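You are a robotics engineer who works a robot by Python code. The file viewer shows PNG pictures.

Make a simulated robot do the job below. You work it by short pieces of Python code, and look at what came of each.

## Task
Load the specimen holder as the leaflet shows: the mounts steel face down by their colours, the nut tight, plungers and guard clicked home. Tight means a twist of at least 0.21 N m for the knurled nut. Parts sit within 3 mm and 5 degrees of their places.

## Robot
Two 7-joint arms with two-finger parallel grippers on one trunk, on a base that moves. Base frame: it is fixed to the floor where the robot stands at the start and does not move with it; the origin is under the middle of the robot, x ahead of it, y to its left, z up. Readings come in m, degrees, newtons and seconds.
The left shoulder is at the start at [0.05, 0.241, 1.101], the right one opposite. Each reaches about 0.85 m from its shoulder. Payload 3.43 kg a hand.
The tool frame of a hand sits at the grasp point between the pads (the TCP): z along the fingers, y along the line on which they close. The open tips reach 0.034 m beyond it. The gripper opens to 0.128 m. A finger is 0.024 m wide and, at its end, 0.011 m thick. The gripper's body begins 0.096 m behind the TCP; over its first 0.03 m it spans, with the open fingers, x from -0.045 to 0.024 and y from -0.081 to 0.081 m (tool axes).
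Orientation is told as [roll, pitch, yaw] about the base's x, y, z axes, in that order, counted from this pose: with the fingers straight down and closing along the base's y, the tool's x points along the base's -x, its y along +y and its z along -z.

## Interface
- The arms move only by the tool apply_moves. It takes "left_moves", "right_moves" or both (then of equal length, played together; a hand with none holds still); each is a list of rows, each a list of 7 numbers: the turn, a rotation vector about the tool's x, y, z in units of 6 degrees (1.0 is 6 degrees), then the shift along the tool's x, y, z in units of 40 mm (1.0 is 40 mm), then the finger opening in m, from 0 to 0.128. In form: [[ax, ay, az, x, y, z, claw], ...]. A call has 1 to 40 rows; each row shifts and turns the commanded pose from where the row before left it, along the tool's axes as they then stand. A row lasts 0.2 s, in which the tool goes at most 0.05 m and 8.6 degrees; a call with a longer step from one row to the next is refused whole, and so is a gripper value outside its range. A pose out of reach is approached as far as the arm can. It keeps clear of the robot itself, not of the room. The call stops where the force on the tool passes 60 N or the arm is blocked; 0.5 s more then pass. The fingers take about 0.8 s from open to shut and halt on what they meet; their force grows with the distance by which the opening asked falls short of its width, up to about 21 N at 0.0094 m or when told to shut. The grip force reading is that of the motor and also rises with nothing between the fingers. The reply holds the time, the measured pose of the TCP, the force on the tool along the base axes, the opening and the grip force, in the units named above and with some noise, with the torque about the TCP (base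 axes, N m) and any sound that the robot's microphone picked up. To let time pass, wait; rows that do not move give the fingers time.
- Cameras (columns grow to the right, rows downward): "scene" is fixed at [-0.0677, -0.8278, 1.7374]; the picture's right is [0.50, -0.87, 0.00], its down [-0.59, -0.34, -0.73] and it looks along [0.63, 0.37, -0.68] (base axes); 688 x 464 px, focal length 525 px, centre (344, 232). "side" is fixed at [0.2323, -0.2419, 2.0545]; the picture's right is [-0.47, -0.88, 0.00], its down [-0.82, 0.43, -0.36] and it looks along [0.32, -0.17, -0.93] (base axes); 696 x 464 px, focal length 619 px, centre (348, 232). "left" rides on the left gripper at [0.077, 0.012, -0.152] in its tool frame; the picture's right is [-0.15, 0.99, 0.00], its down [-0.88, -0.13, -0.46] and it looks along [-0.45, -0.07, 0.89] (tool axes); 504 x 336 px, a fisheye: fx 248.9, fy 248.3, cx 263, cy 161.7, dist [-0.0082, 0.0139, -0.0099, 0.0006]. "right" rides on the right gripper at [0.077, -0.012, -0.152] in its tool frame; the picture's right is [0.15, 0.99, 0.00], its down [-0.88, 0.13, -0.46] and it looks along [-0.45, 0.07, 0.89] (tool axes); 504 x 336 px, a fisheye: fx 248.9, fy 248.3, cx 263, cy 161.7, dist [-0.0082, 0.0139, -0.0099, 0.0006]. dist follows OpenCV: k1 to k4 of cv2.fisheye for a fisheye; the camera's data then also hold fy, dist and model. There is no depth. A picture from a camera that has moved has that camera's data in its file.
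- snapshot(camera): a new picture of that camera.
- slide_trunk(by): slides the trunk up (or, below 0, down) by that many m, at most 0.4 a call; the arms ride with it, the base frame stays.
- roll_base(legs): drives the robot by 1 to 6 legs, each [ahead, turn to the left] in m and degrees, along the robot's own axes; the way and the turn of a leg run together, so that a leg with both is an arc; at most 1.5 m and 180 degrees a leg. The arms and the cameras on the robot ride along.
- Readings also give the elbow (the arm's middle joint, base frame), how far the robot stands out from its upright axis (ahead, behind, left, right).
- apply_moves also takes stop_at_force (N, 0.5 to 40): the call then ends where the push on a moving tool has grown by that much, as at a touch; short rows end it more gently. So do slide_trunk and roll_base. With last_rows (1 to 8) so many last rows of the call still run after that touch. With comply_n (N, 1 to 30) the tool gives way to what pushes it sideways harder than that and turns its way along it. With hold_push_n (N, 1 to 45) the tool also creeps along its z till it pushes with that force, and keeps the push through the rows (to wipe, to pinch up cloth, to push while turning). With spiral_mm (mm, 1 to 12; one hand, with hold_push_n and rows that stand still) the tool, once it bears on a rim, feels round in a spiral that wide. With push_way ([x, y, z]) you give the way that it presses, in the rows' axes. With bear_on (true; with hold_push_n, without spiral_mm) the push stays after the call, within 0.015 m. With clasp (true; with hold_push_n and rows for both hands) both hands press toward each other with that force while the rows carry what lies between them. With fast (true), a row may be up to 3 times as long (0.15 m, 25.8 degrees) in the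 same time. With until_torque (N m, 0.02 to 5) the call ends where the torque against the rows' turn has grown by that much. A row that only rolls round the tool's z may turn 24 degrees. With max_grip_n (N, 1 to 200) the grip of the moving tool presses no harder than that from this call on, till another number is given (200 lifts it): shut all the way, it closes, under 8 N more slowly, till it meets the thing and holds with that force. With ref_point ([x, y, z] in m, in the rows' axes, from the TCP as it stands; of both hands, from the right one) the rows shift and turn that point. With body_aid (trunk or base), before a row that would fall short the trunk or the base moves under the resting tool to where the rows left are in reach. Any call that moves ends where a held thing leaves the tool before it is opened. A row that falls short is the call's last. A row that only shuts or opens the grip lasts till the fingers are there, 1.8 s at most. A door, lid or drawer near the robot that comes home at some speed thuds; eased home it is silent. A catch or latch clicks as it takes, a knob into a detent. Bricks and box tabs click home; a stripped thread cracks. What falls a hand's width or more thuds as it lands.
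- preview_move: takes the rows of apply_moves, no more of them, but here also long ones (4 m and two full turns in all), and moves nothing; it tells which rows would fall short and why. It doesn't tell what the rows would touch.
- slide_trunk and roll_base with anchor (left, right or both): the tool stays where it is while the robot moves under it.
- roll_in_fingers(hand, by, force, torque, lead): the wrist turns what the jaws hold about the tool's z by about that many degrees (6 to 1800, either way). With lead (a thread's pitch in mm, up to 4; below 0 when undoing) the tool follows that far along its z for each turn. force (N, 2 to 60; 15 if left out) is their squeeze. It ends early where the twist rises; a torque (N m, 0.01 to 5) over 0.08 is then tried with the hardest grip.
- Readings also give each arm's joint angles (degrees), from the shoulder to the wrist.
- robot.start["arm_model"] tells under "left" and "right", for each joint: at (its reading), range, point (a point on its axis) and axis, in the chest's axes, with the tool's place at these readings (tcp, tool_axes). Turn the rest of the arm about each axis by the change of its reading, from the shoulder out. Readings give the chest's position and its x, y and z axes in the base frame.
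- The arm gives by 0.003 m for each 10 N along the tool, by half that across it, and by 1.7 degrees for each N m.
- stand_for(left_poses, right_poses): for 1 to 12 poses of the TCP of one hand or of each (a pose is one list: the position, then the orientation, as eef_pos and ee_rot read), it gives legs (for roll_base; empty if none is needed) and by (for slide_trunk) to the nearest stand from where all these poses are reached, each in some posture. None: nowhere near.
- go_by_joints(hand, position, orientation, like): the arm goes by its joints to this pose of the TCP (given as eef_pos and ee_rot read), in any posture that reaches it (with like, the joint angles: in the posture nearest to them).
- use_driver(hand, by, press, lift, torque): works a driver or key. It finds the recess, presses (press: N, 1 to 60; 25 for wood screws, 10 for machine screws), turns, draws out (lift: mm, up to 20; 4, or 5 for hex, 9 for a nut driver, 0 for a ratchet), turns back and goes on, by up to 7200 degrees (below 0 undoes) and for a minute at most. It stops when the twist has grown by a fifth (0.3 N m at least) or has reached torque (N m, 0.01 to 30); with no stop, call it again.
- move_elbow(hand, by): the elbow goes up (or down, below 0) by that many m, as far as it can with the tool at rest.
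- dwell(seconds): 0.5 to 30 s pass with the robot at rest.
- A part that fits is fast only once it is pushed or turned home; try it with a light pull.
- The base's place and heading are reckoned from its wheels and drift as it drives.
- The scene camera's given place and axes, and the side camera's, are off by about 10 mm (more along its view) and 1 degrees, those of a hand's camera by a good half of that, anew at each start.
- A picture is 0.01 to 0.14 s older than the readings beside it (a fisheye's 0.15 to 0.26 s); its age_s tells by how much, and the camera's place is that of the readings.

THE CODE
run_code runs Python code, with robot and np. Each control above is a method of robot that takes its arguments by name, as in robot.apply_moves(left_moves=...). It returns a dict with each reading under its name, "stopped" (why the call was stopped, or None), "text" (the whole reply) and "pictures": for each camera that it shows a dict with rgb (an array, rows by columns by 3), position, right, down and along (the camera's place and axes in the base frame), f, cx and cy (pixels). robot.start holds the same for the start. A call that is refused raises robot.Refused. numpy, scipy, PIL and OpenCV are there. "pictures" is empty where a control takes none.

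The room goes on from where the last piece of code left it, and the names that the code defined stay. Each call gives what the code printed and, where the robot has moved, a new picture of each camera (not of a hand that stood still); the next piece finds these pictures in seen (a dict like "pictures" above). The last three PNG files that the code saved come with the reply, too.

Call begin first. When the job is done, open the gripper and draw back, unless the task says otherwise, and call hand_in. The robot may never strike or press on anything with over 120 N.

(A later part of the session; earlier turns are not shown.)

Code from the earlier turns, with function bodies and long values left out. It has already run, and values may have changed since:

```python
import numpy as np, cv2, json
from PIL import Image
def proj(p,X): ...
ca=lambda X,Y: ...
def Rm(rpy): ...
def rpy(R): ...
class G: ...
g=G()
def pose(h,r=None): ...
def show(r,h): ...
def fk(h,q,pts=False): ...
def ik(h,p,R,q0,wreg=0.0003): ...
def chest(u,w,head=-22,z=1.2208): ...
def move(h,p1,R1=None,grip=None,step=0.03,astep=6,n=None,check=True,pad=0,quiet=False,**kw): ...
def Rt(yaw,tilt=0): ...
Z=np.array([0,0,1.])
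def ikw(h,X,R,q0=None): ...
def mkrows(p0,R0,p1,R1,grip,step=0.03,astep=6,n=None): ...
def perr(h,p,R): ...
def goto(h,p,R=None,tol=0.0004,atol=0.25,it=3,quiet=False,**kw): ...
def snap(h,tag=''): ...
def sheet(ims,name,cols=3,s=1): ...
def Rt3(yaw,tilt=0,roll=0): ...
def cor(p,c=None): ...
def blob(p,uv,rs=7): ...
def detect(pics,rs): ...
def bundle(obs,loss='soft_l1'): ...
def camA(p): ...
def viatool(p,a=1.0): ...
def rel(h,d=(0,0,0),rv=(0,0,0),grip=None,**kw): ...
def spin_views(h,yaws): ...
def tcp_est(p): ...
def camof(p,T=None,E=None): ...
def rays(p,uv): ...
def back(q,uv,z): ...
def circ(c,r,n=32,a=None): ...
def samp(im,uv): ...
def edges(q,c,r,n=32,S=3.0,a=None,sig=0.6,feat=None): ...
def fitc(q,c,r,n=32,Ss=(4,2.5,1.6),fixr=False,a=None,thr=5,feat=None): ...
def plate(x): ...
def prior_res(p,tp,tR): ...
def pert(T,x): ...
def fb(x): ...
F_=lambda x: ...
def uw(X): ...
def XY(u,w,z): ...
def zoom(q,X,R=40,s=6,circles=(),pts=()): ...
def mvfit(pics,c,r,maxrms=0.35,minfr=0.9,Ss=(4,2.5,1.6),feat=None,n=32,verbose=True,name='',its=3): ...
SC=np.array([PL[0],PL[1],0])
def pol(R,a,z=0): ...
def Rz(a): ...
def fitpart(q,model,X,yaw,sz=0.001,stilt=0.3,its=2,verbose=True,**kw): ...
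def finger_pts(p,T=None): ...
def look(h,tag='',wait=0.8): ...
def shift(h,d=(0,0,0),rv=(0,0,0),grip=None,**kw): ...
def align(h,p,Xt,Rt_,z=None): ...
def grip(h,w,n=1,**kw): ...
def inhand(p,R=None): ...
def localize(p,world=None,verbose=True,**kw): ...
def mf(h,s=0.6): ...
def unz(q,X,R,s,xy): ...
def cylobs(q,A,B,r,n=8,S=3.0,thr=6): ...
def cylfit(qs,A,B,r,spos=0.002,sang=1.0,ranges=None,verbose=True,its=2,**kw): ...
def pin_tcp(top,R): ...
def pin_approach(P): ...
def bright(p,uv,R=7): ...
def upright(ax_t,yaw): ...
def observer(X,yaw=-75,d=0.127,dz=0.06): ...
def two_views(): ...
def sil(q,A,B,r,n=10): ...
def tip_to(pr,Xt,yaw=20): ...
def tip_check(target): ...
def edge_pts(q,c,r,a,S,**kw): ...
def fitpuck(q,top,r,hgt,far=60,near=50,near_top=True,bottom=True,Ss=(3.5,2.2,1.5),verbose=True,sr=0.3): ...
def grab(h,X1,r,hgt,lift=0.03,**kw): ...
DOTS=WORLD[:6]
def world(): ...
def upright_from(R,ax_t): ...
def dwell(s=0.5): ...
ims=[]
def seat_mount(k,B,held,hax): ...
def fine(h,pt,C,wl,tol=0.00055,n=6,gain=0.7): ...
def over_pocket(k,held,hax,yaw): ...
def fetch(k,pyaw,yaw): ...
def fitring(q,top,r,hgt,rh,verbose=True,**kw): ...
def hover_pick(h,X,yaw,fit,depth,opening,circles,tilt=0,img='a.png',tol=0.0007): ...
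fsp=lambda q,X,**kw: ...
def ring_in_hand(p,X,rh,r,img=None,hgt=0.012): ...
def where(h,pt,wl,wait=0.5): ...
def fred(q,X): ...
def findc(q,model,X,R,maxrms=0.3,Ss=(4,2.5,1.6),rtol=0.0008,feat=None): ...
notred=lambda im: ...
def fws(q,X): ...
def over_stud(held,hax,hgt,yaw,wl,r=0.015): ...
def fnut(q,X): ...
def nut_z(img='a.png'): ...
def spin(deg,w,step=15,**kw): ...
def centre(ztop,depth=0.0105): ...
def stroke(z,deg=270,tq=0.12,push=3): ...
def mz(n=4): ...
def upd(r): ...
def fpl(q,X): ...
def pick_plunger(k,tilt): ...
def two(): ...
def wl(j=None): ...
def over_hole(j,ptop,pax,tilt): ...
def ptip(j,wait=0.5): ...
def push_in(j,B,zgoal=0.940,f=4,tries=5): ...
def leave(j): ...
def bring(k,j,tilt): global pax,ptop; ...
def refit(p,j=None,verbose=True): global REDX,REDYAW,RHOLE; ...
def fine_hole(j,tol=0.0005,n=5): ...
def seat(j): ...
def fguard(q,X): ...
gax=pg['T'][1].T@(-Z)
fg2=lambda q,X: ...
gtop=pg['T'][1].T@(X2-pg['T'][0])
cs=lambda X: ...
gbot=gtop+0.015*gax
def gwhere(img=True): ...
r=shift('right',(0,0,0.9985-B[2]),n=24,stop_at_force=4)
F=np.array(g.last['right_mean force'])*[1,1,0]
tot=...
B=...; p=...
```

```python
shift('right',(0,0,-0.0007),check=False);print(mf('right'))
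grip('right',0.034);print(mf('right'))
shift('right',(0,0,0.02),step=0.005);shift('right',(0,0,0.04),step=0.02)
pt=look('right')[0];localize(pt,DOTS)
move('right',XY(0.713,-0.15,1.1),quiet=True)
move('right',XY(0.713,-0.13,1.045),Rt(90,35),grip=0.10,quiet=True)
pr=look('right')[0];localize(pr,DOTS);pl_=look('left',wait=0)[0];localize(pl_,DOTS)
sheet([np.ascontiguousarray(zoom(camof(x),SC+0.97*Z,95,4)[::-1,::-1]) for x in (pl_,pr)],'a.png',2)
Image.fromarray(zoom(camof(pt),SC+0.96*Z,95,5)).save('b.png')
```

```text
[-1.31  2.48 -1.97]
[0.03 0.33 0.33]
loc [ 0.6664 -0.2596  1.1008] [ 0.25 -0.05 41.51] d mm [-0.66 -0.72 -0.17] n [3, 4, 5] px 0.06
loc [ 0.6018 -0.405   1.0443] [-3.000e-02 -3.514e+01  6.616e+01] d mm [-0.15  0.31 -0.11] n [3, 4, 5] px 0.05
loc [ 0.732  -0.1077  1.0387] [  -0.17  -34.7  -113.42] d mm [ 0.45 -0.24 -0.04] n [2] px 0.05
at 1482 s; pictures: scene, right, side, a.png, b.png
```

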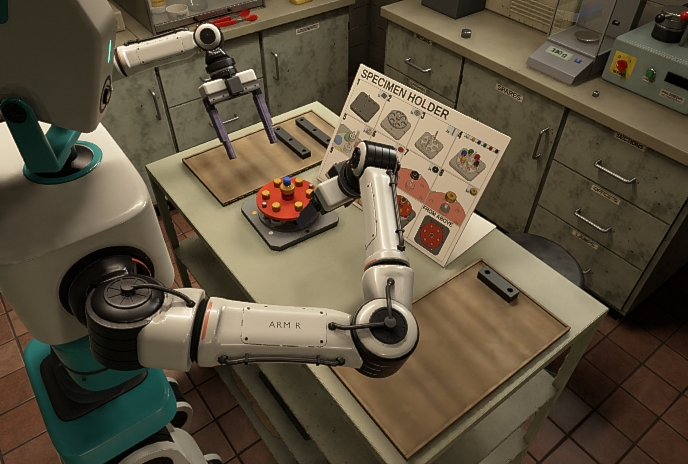

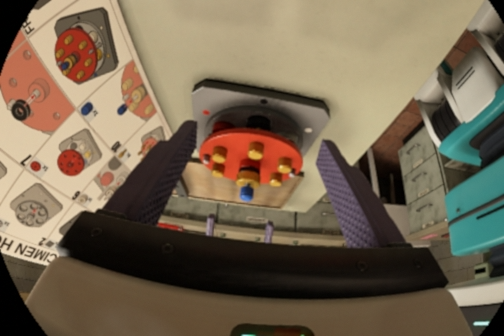

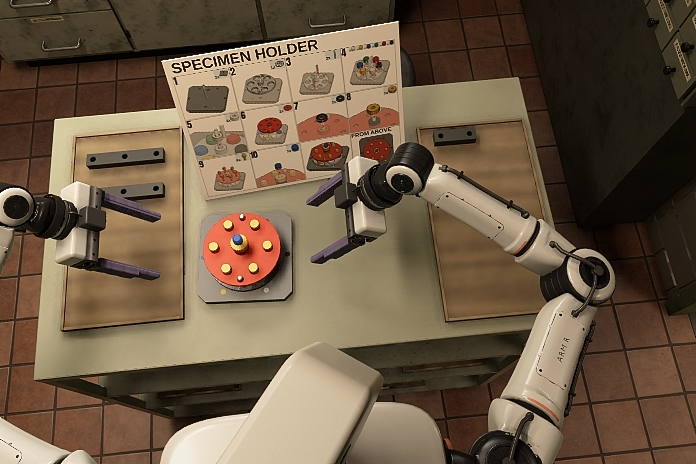

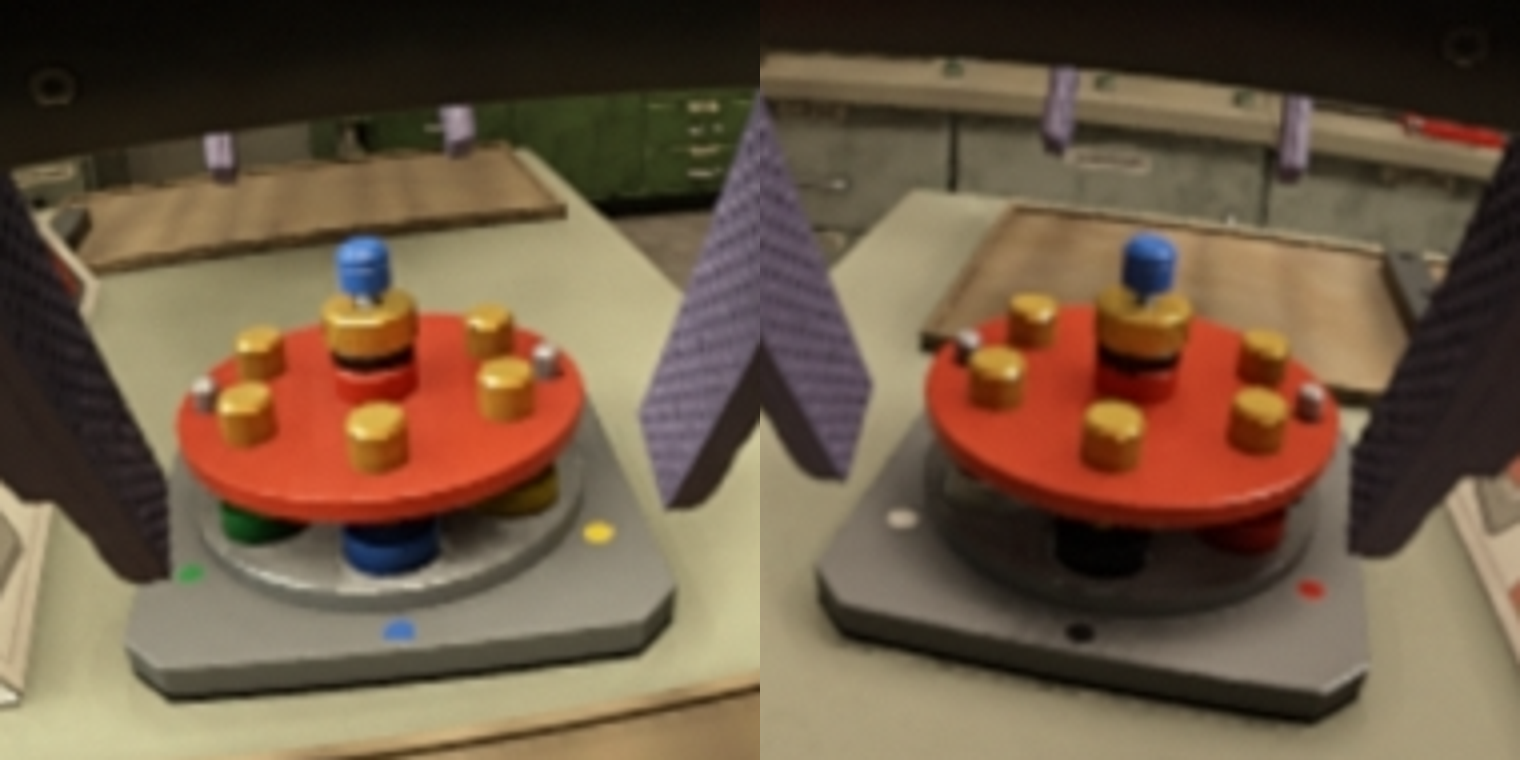

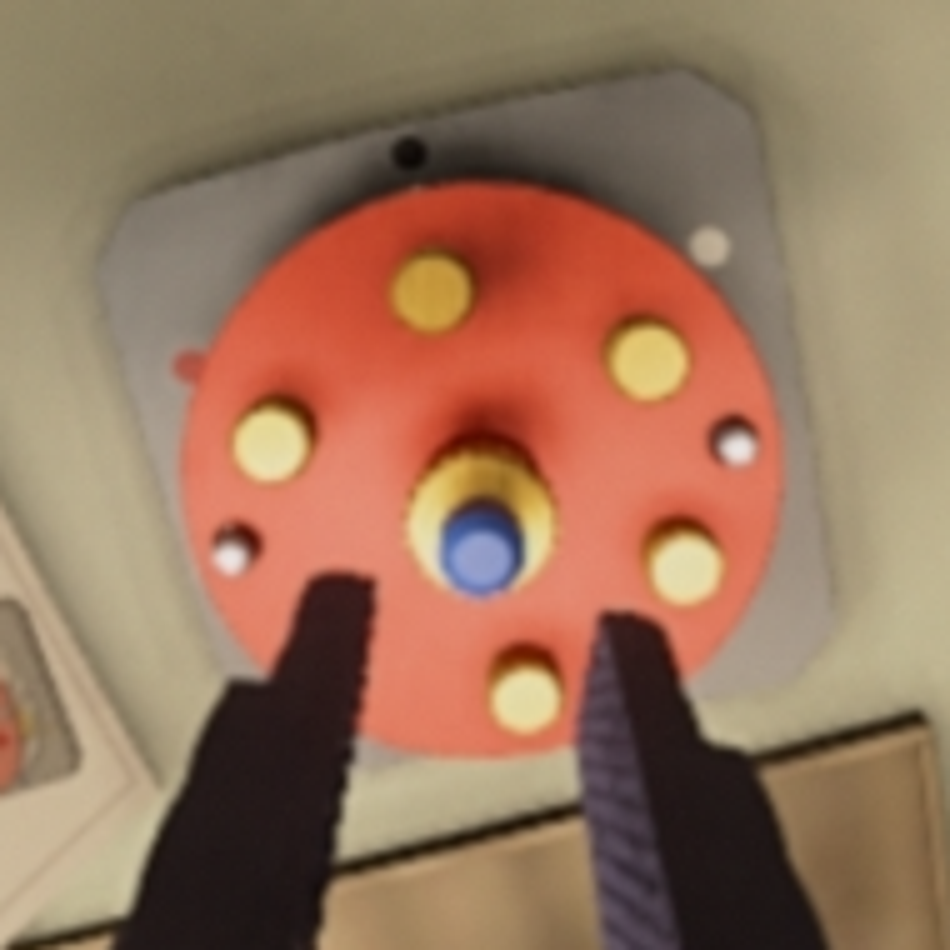

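```python
print(pr.keys())
def allpics():
    out=[]
    for k,v in list(globals().items()):
        items=[(k,v)] if isinstance(v,dict) and 'rgb' in v else ([(f'{k}[{i}]',x) for i,x in enumerate(v)] if isinstance(v,(list,tuple)) and len(v)<200 else [])
        for n_,x in items:
            if isinstance(x,dict) and 'rgb' in x: out.append((n_,x))
    return out
print([(n_,x.get('t',x.get('time'))) for n_,x in allpics()])
print([k for k in vars(g)] if hasattr(g,'__dict__') else None)
im=pr['rgb'];c=Image.fromarray(im[0:140,20:170]).resize((1050,980),Image.BICUBIC).rotate(110,expand=False);c.save('a.png')
```

```text
dict_keys(['position', 'right', 'down', 'along', 'f', 'cx', 'cy', 'fy', 'dist', 'model', 'age_s', 'rgb', 'cam', 'tag', 'tp', 'tR', 'w', 'i', 'T'])
[('S0', None), ('C0', None), ('L0', None), ('R0', None), ('p', None), ('q', None), ('x', None), ('cal_r[0]', None), ('cal_r[1]', None), ('cal_r[2]', None), ('cal_r[3]', None), ('cal_r[4]', None), ('cal_r[5]', None), ('cal_r[6]', None), ('cal_r[7]', None), ('cal_r[8]', None), ('cal_r[9]', None), ('cal_r[10]', None), ('tray_r[0]', None), ('tray_r[1]', None), ('tray_r[2]', None), ('tray_r[3]', None), ('tray_r[4]', None), ('tray_r[5]', None), ('tray_r[6]', None), ('tray_r[7]', None), ('tray_r[8]', None), ('cal_l[0]', None), ('cal_l[1]', None), ('cal_l[2]', None), ('cal_l[3]', None), ('cal_l[4]', None), ('cal_l[5]', None), ('cal_l[6]', None), ('cal_l[7]', None), ('cal_l[8]', None), ('cal_l[9]', None), ('cal_l[10]', None), ('ps[0]', None), ('ps[1]', None), ('ps[2]', None), ('ps[3]', None), ('ps[4]', None), ('ps[5]', None), ('ps[6]', None), ('ps[7]', None), ('ps[8]', None), ('ps[9]', None), ('ps[10]', None), ('ps[11]', None), ('ps[12]', None), ('ps[13]', None), ('ps[14]', None), ('ps[15]', None), ('ps[16]', None), ('ps[17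]', None), ('ps[18]', None), ('ps[19]', None), ('ps[20]', None), ('ps[21]', None), ('spin_l[0]', None), ('spin_l[1]', None), ('spin_l[2]', None), ('spin_l[3]', None), ('spin_l[4]', None), ('spin_l[5]', None), ('spin_l[6]', None), ('spin_l[7]', None), ('spin_l[8]', None), ('spin_l[9]', None), ('spin_l[10]', None), ('tray_l[0]', None), ('tray_l[1]', None), ('tray_l[2]', None), ('tray_l[3]', None), ('tray_l[4]', None), ('tray_l[5]', None), ('tray_l[6]', None), ('tray_l[7]', None), ('spin_r[0]', None), ('spin_r[1]', None), ('spin_r[2]', None), ('spin_r[3]', None), ('spin_r[4]', None), ('spin_r[5]', None), ('spin_r[6]', None), ('spin_r[7]', None), ('spin_r[8]', None), ('spin_r[9]', None), ('spin_r[10]', None), ('calp[0]', None), ('calp[1]', None), ('calp[2]', None), ('calp[3]', None), ('calp[4]', None), ('calp[5]', None), ('calp[6]', None), ('calp[7]', None), ('calp[8]', None), ('calp[9]', None), ('calp[10]', None), ('calp[11]', None), ('calp[12]', None), ('calp[13]', None), ('calp[14]', None), ('calp[15]', None), ('calp[16]', None), ('calp[17]', None), ('calp[18]', None), ('calp[19]', None), ('calp[20]', None), ('calp[21]', None), ('calp[22]', None), ('calp[23]', None), ('calp[24]', None), ('calp[25]', None), ('calp[26]', None), ('calp[27]', None), ('calp[28]', None), ('calp[29]', None), ('calp[30]', None), ('calp[31]', None), ('calp[32]', None), ('calp[33]', None), ('calp[34]', None), ('calp[35]', None), ('calp[36]', None), ('calp[37]', None), ('calp[38]', None), ('calp[39]', None), ('calp[40]', None), ('calp[41]', None), ('calp[42]', None), ('calp[43]', None), ('lf[0]', None), ('lf[1]', None), ('qi', None), ('pv[0]', None), ('pv[1]', None), ('pv[2]', None), ('pv[3]', None), ('pv[4]', None), ('pg', None), ('pr', None), ('pl_', None), ('pa', None), ('pp', None), ('qt', None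), ('qq', None), ('chk[0]', None), ('chk[1]', None), ('chk[2]', None), ('chk[3]', None), ('pred', None), ('rv[0]', None), ('rv[1]', None), ('nv[0]', None), ('nv[1]', None), ('nv[2]', None), ('p0', None), ('p1', None), ('p2', None), ('GP[0]', None), ('GP[1]', None), ('GP[2]', None), ('GP[3]', None), ('pt', None)]
['last', 'grip', 'log', 'pics']
at 1482 s; pictures: a.png
```

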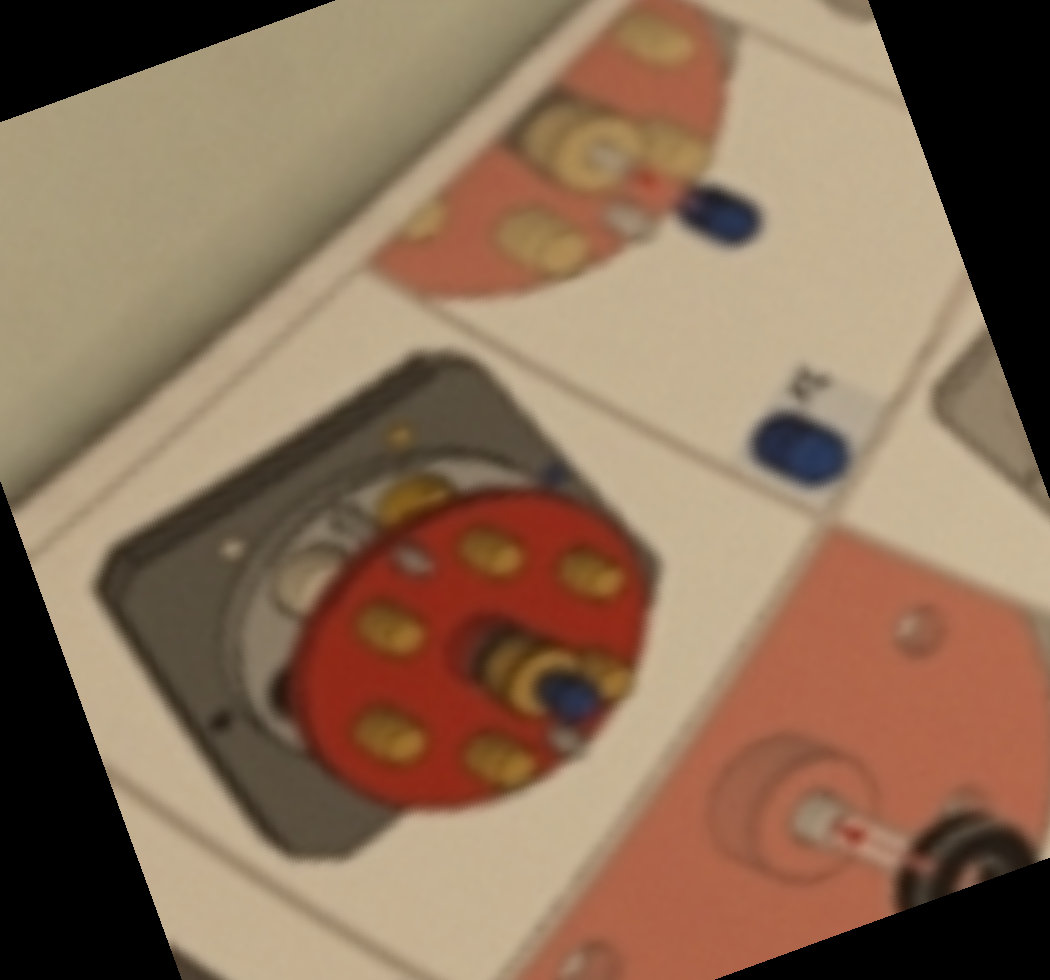

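```python
from scipy.ndimage import map_coordinates
print(len(g.pics),pt['i'],pt['tag'],len(g.log),type(g.log[0]))
NT=SC+0.9975*Z
th=np.radians(np.arange(0,360,1.0))
def ring(q,c,rs=(0.0150,0.0155,0.016,0.0165)):
    im=q['rgb'].astype(float);f=im[...,1]
    out=[]
    for r in rs:
        P=proj(q,c+r*np.c_[np.cos(th),np.sin(th),0*th]);out.append(map_coordinates(f,[P[:,1],P[:,0]],order=3,mode='nearest'))
    return np.mean(out,0)
cand=[]
for x in g.pics[-150:]:
    if x.get('cam') not in('left','right'): continue
    q=camof(x);v=q['position']-NT;d=np.linalg.norm(v);el=np.degrees(np.arcsin(v[2]/d))
    if d<0.27 and el>62:
        cand.append(x)
print([(x['i'],x['cam']) for x in cand])
sel=cand[::max(1,len(cand)//11)][:11]+[pt]
ims=[]
for x in sel:
    q=camof(x);u=np.linspace(-0.022,0.022,330);uu,vv=np.meshgrid(u,-u);X=NT+uu.reshape(-1,1)*np.array([1,0,0])+vv.reshape(-1,1)*np.array([0,1,0]);P=proj(q,X)
    ims.append(np.stack([map_coordinates(q['rgb'][...,k].astype(float),[P[:,1],P[:,0]],order=3,mode='nearest').reshape(330,330) for k in range(3)],-1).clip(0,255).astype(np.uint8))
print([x['i'] for x in sel]);sheet(ims,'a.png',4)
```

```text
Traceback (most recent call last):
  File "code115", line 2, in <module>
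    print(len(g.pics),pt['i'],pt['tag'],len(g.log),type(g.log[0]))
                                                        ~~~~~^^^
IndexError: list index out of range
at 1482 s; pictures: none, as the robot has not moved
```

```python
from scipy.ndimage import map_coordinates
print(len(g.pics),pt['i'],pt['tag'])
NT=SC+0.9975*Z
cand=[]
for x in g.pics[-160:]:
    if x.get('cam') not in('left','right'): continue
    q=camof(x);v=q['position']-NT;d=np.linalg.norm(v);el=np.degrees(np.arcsin(v[2]/d))
    if d<0.27 and el>60: cand.append(x)
print([(x['i'],x['cam']) for x in cand])
sel=cand[::max(1,len(cand)//14)][:15]+[pt]
def rect(x):
    q=camof(x);u=np.linspace(-0.022,0.022,330);uu,vv=np.meshgrid(u,-u);X=NT+uu.reshape(-1,1)*np.array([1,0,0])+vv.reshape(-1,1)*np.array([0,1,0]);P=proj(q,X)
    return np.stack([map_coordinates(q['rgb'][...,k].astype(float),[P[:,1],P[:,0]],order=3,mode='nearest').reshape(330,330) for k in range(3)],-1).clip(0,255).astype(np.uint8)
print([x['i'] for x in sel]);sheet([rect(x) for x in sel],'a.png',4)
```

```text
442 439 
[(283, 'right'), (284, 'right'), (285, 'right'), (287, 'right'), (288, 'right'), (289, 'right'), (290, 'right'), (292, 'right'), (293, 'right'), (294, 'right'), (296, 'right'), (297, 'right'), (310, 'left'), (312, 'left'), (313, 'left'), (326, 'left'), (327, 'left'), (328, 'left'), (329, 'left'), (330, 'left'), (332, 'left'), (333, 'left'), (334, 'left'), (335, 'left'), (336, 'left'), (347, 'left'), (422, 'right'), (423, 'right'), (424, 'right'), (426, 'right'), (428, 'right'), (429, 'right'), (430, 'right'), (431, 'right'), (432, 'right'), (433, 'right'), (434, 'right'), (435, 'right'), (436, 'right'), (437, 'right'), (438, 'right'), (439, 'right')]
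[283, 287, 290, 294, 310, 326, 329, 333, 336, 423, 428, 431, 434, 437, 439]
at 1482 s; pictures: a.png
```

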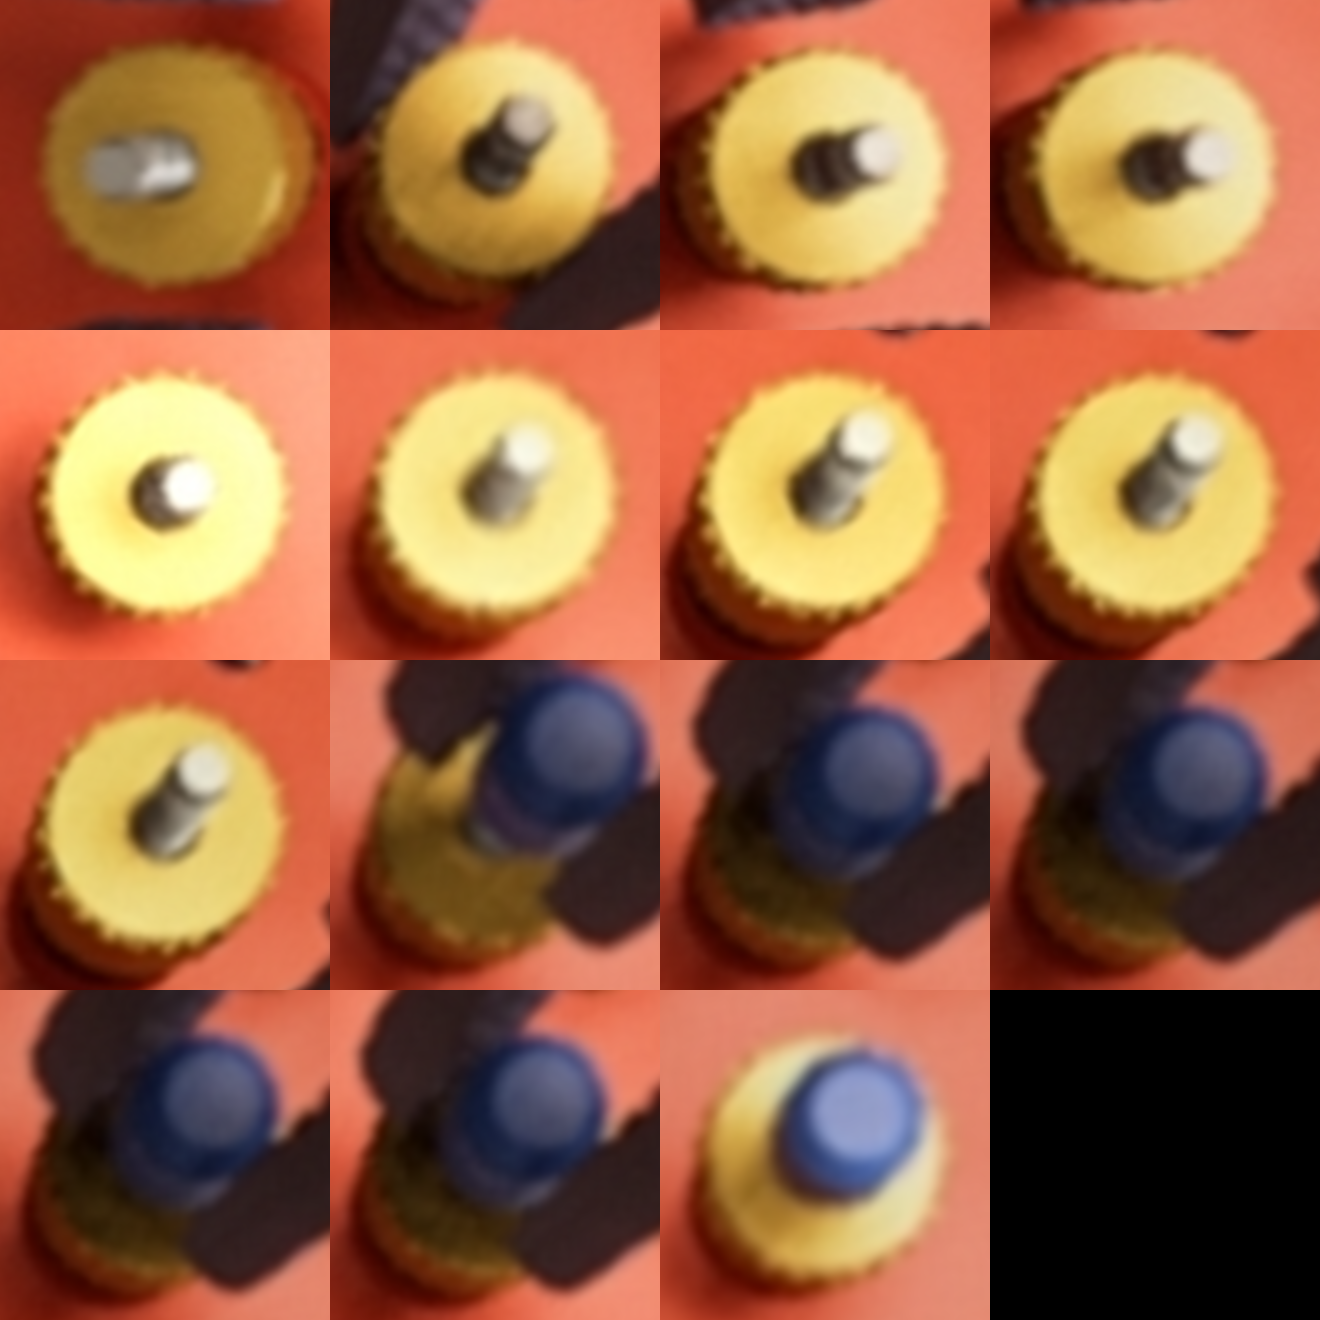

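```python
x0=[x for x in g.pics if x['i']==310][0];print(x0['tp'],rpy(x0['tR']),x0['w'])
tp=np.array(x0['tp']);tp[2]=max(tp[2],1.085)
move('right',XY(0.68,-0.27,1.10),Rt(60,15),quiet=True)
move('left',XY(0.713,0.195,1.11),Rt(-20,10),quiet=True)
goto('left',tp,np.array(x0['tR']),it=1,grip=0.10,quiet=True)
new=[look('left',wait=0.5)[0] for i in range(2)]
for x in new: localize(x,DOTS)
th=np.radians(np.arange(0,360,1.0))
def phase(x,Ns=(20,24,28,30,32)):
    q=camof(x);f=q['rgb'][...,1].astype(float);c,r,rms,fr=fitc(q,NT,0.016)
    if np.linalg.norm(c-NT)>0.002: c=NT
    v=np.mean([map_coordinates(f,proj(q,c+r_*np.c_[np.cos(th),np.sin(th),0*th])[:,::-1].T,order=3,mode='nearest') for r_ in (0.0155,0.016,0.0165)],0)
    v=v-np.convolve(np.r_[v[-7:],v,v[:7]],np.ones(15)/15,'valid')
    z={N:np.mean(v*np.exp(1j*N*th)) for N in Ns};N=max(z,key=lambda N:abs(z[N]))
    return N,round(abs(z[24]),1),round(np.degrees(np.angle(z[24]))/24%15,1)
for x in [x for x in cand if 290<=x['i']<=347]+[pt]+new: print(x['i'],x['cam'],phase(x))
sheet([rect(x0)]+[rect(x) for x in new],'a.png',3)
```

```text
[ 0.701  -0.3267  1.057 ] [  0.2  -3.7 -28.6] 0.0177
no landmarks
no landmarks
290 right (24, np.float64(4.8), np.float64(5.9))
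292 right (24, np.float64(4.6), np.float64(5.7))
293 right (24, np.float64(4.1), np.float64(5.4))
294 right (24, np.float64(3.6), np.float64(3.0))
296 right (24, np.float64(3.2), np.float64(2.5))
297 right (24, np.float64(2.9), np.float64(2.8))
310 left (24, np.float64(6.4), np.float64(2.7))
312 left (24, np.float64(1.2), np.float64(3.1))
313 left (24, np.float64(1.1), np.float64(2.6))
326 left (24, np.float64(3.7), np.float64(2.7))
327 left (24, np.float64(3.9), np.float64(2.8))
328 left (24, np.float64(4.6), np.float64(3.1))
329 left (24, np.float64(4.9), np.float64(3.2))
330 left (24, np.float64(5.3), np.float64(3.1))
332 left (24, np.float64(5.6), np.float64(3.1))
333 left (24, np.float64(5.0), np.float64(3.0))
334 left (24, np.float64(4.9), np.float64(2.8))
335 left (24, np.float64(5.2), np.float64(2.9))
336 left (24, np.float64(4.5), np.float64(3.1))
347 left (24, np.float64(4.7), np.float64(2.7))
439 right (24, np.float64(1.8), np.float64(2.5))
442 left (24, np.float64(4.3), np.float64(2.9))
443 left (24, np.float64(4.6), np.float64(2.7))
at 1490 s; pictures: scene, right, left, side, a.png
```

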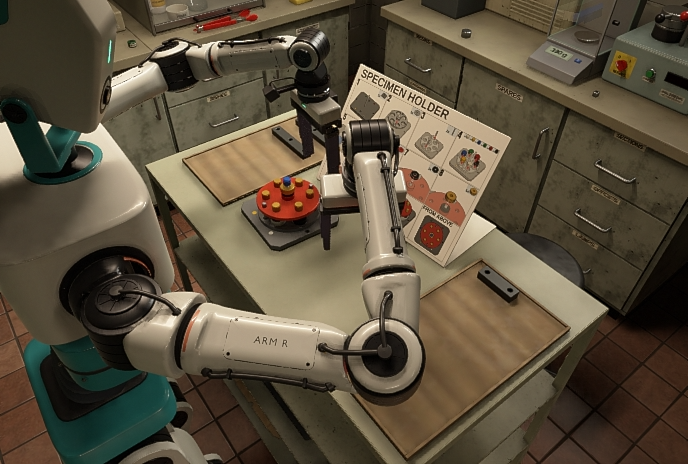

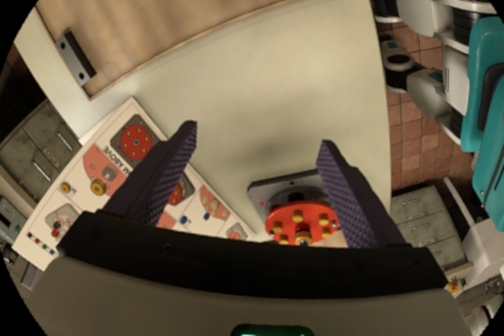

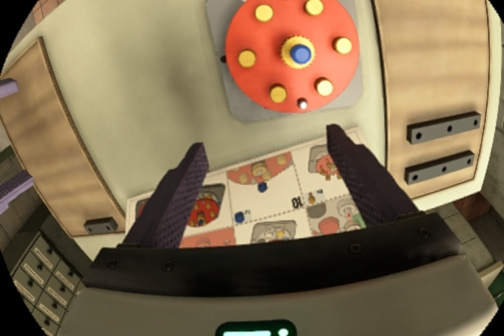

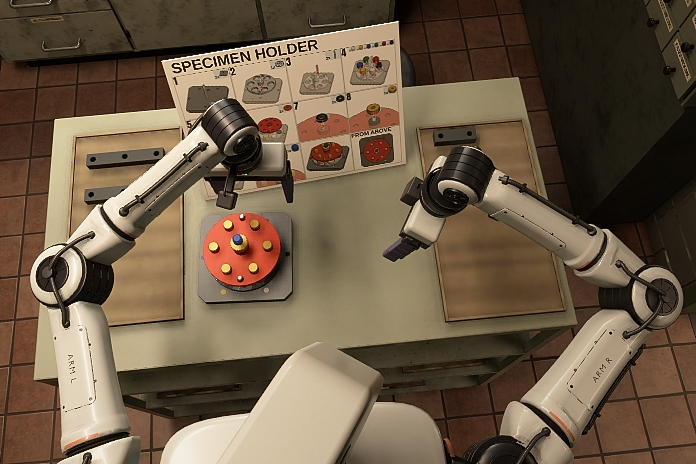

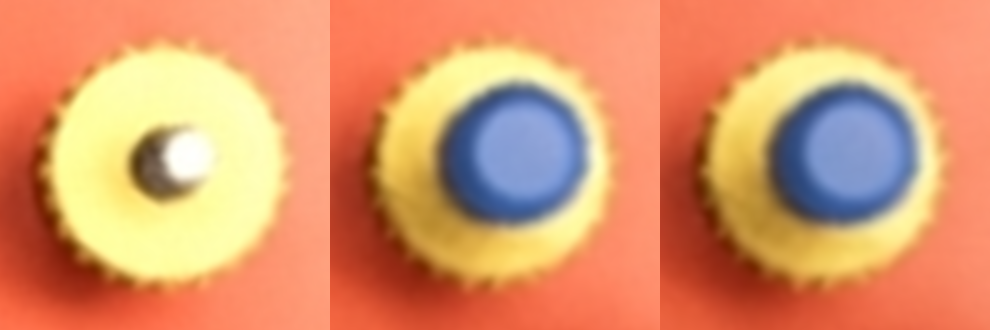

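```python
move('left',XY(0.70,0.10,1.12),quiet=True)
move('left',XY(0.66,0.28,1.13),Rt(-20,10),grip=0.10,quiet=True)
move('right',XY(0.62,-0.30,1.13),Rt(30,10),grip=0.10,quiet=True)
robot.dwell(seconds=2)
s=robot.snapshot(camera='side')['pictures']['side']['rgb'];c=robot.snapshot(camera='scene')['pictures']['scene']['rgb']
a=Image.fromarray(s[190:320,180:310]).resize((650,650),Image.BICUBIC);b=Image.fromarray(c[150:265,230:345]).resize((650,650),Image.BICUBIC)
sheet([np.array(a),np.array(b)],'a.png',2)
```

```text
at 1497 s; pictures: scene, right, left, side, a.png
```

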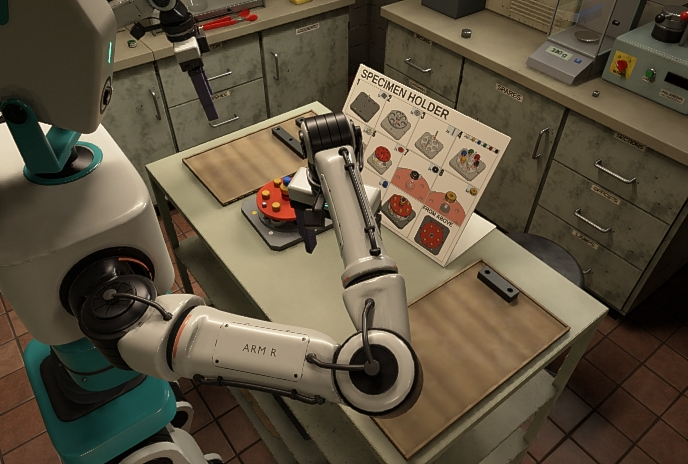

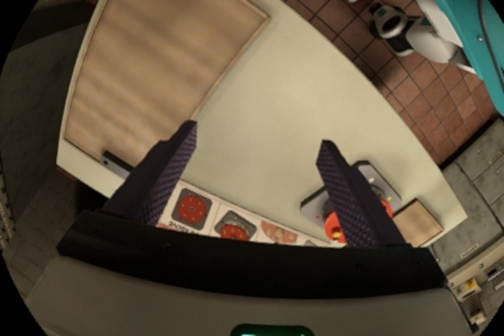

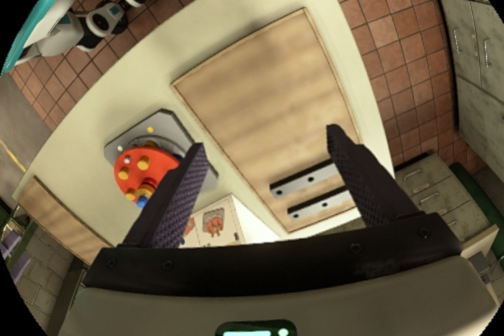

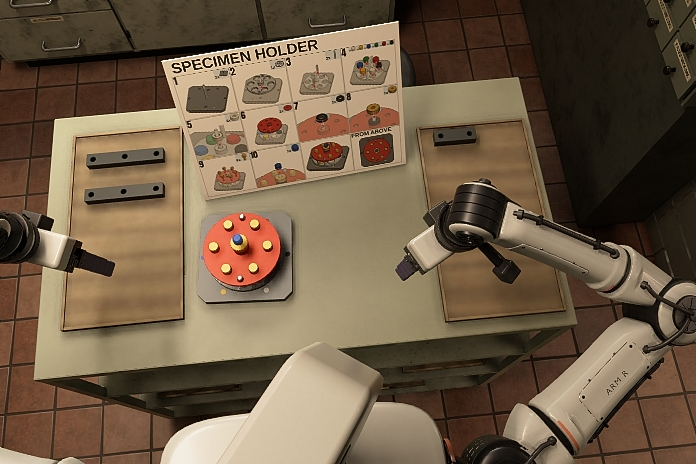

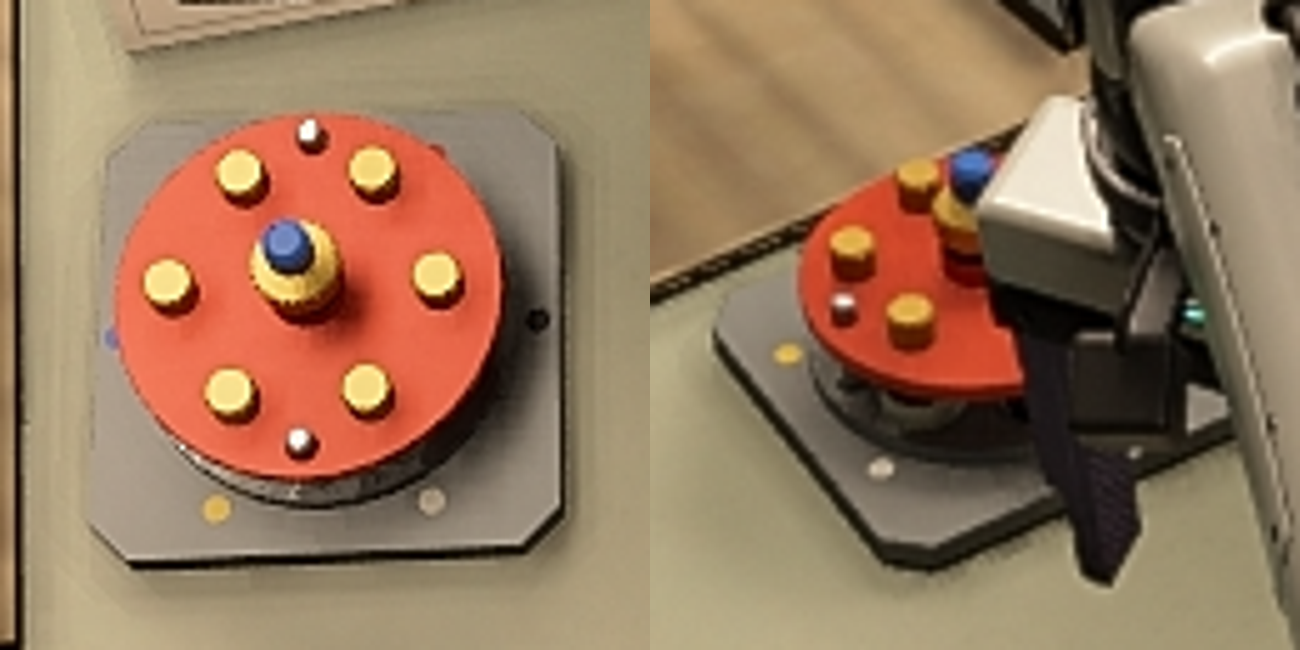

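Request:
hand_in()

```text
Handed in.
```

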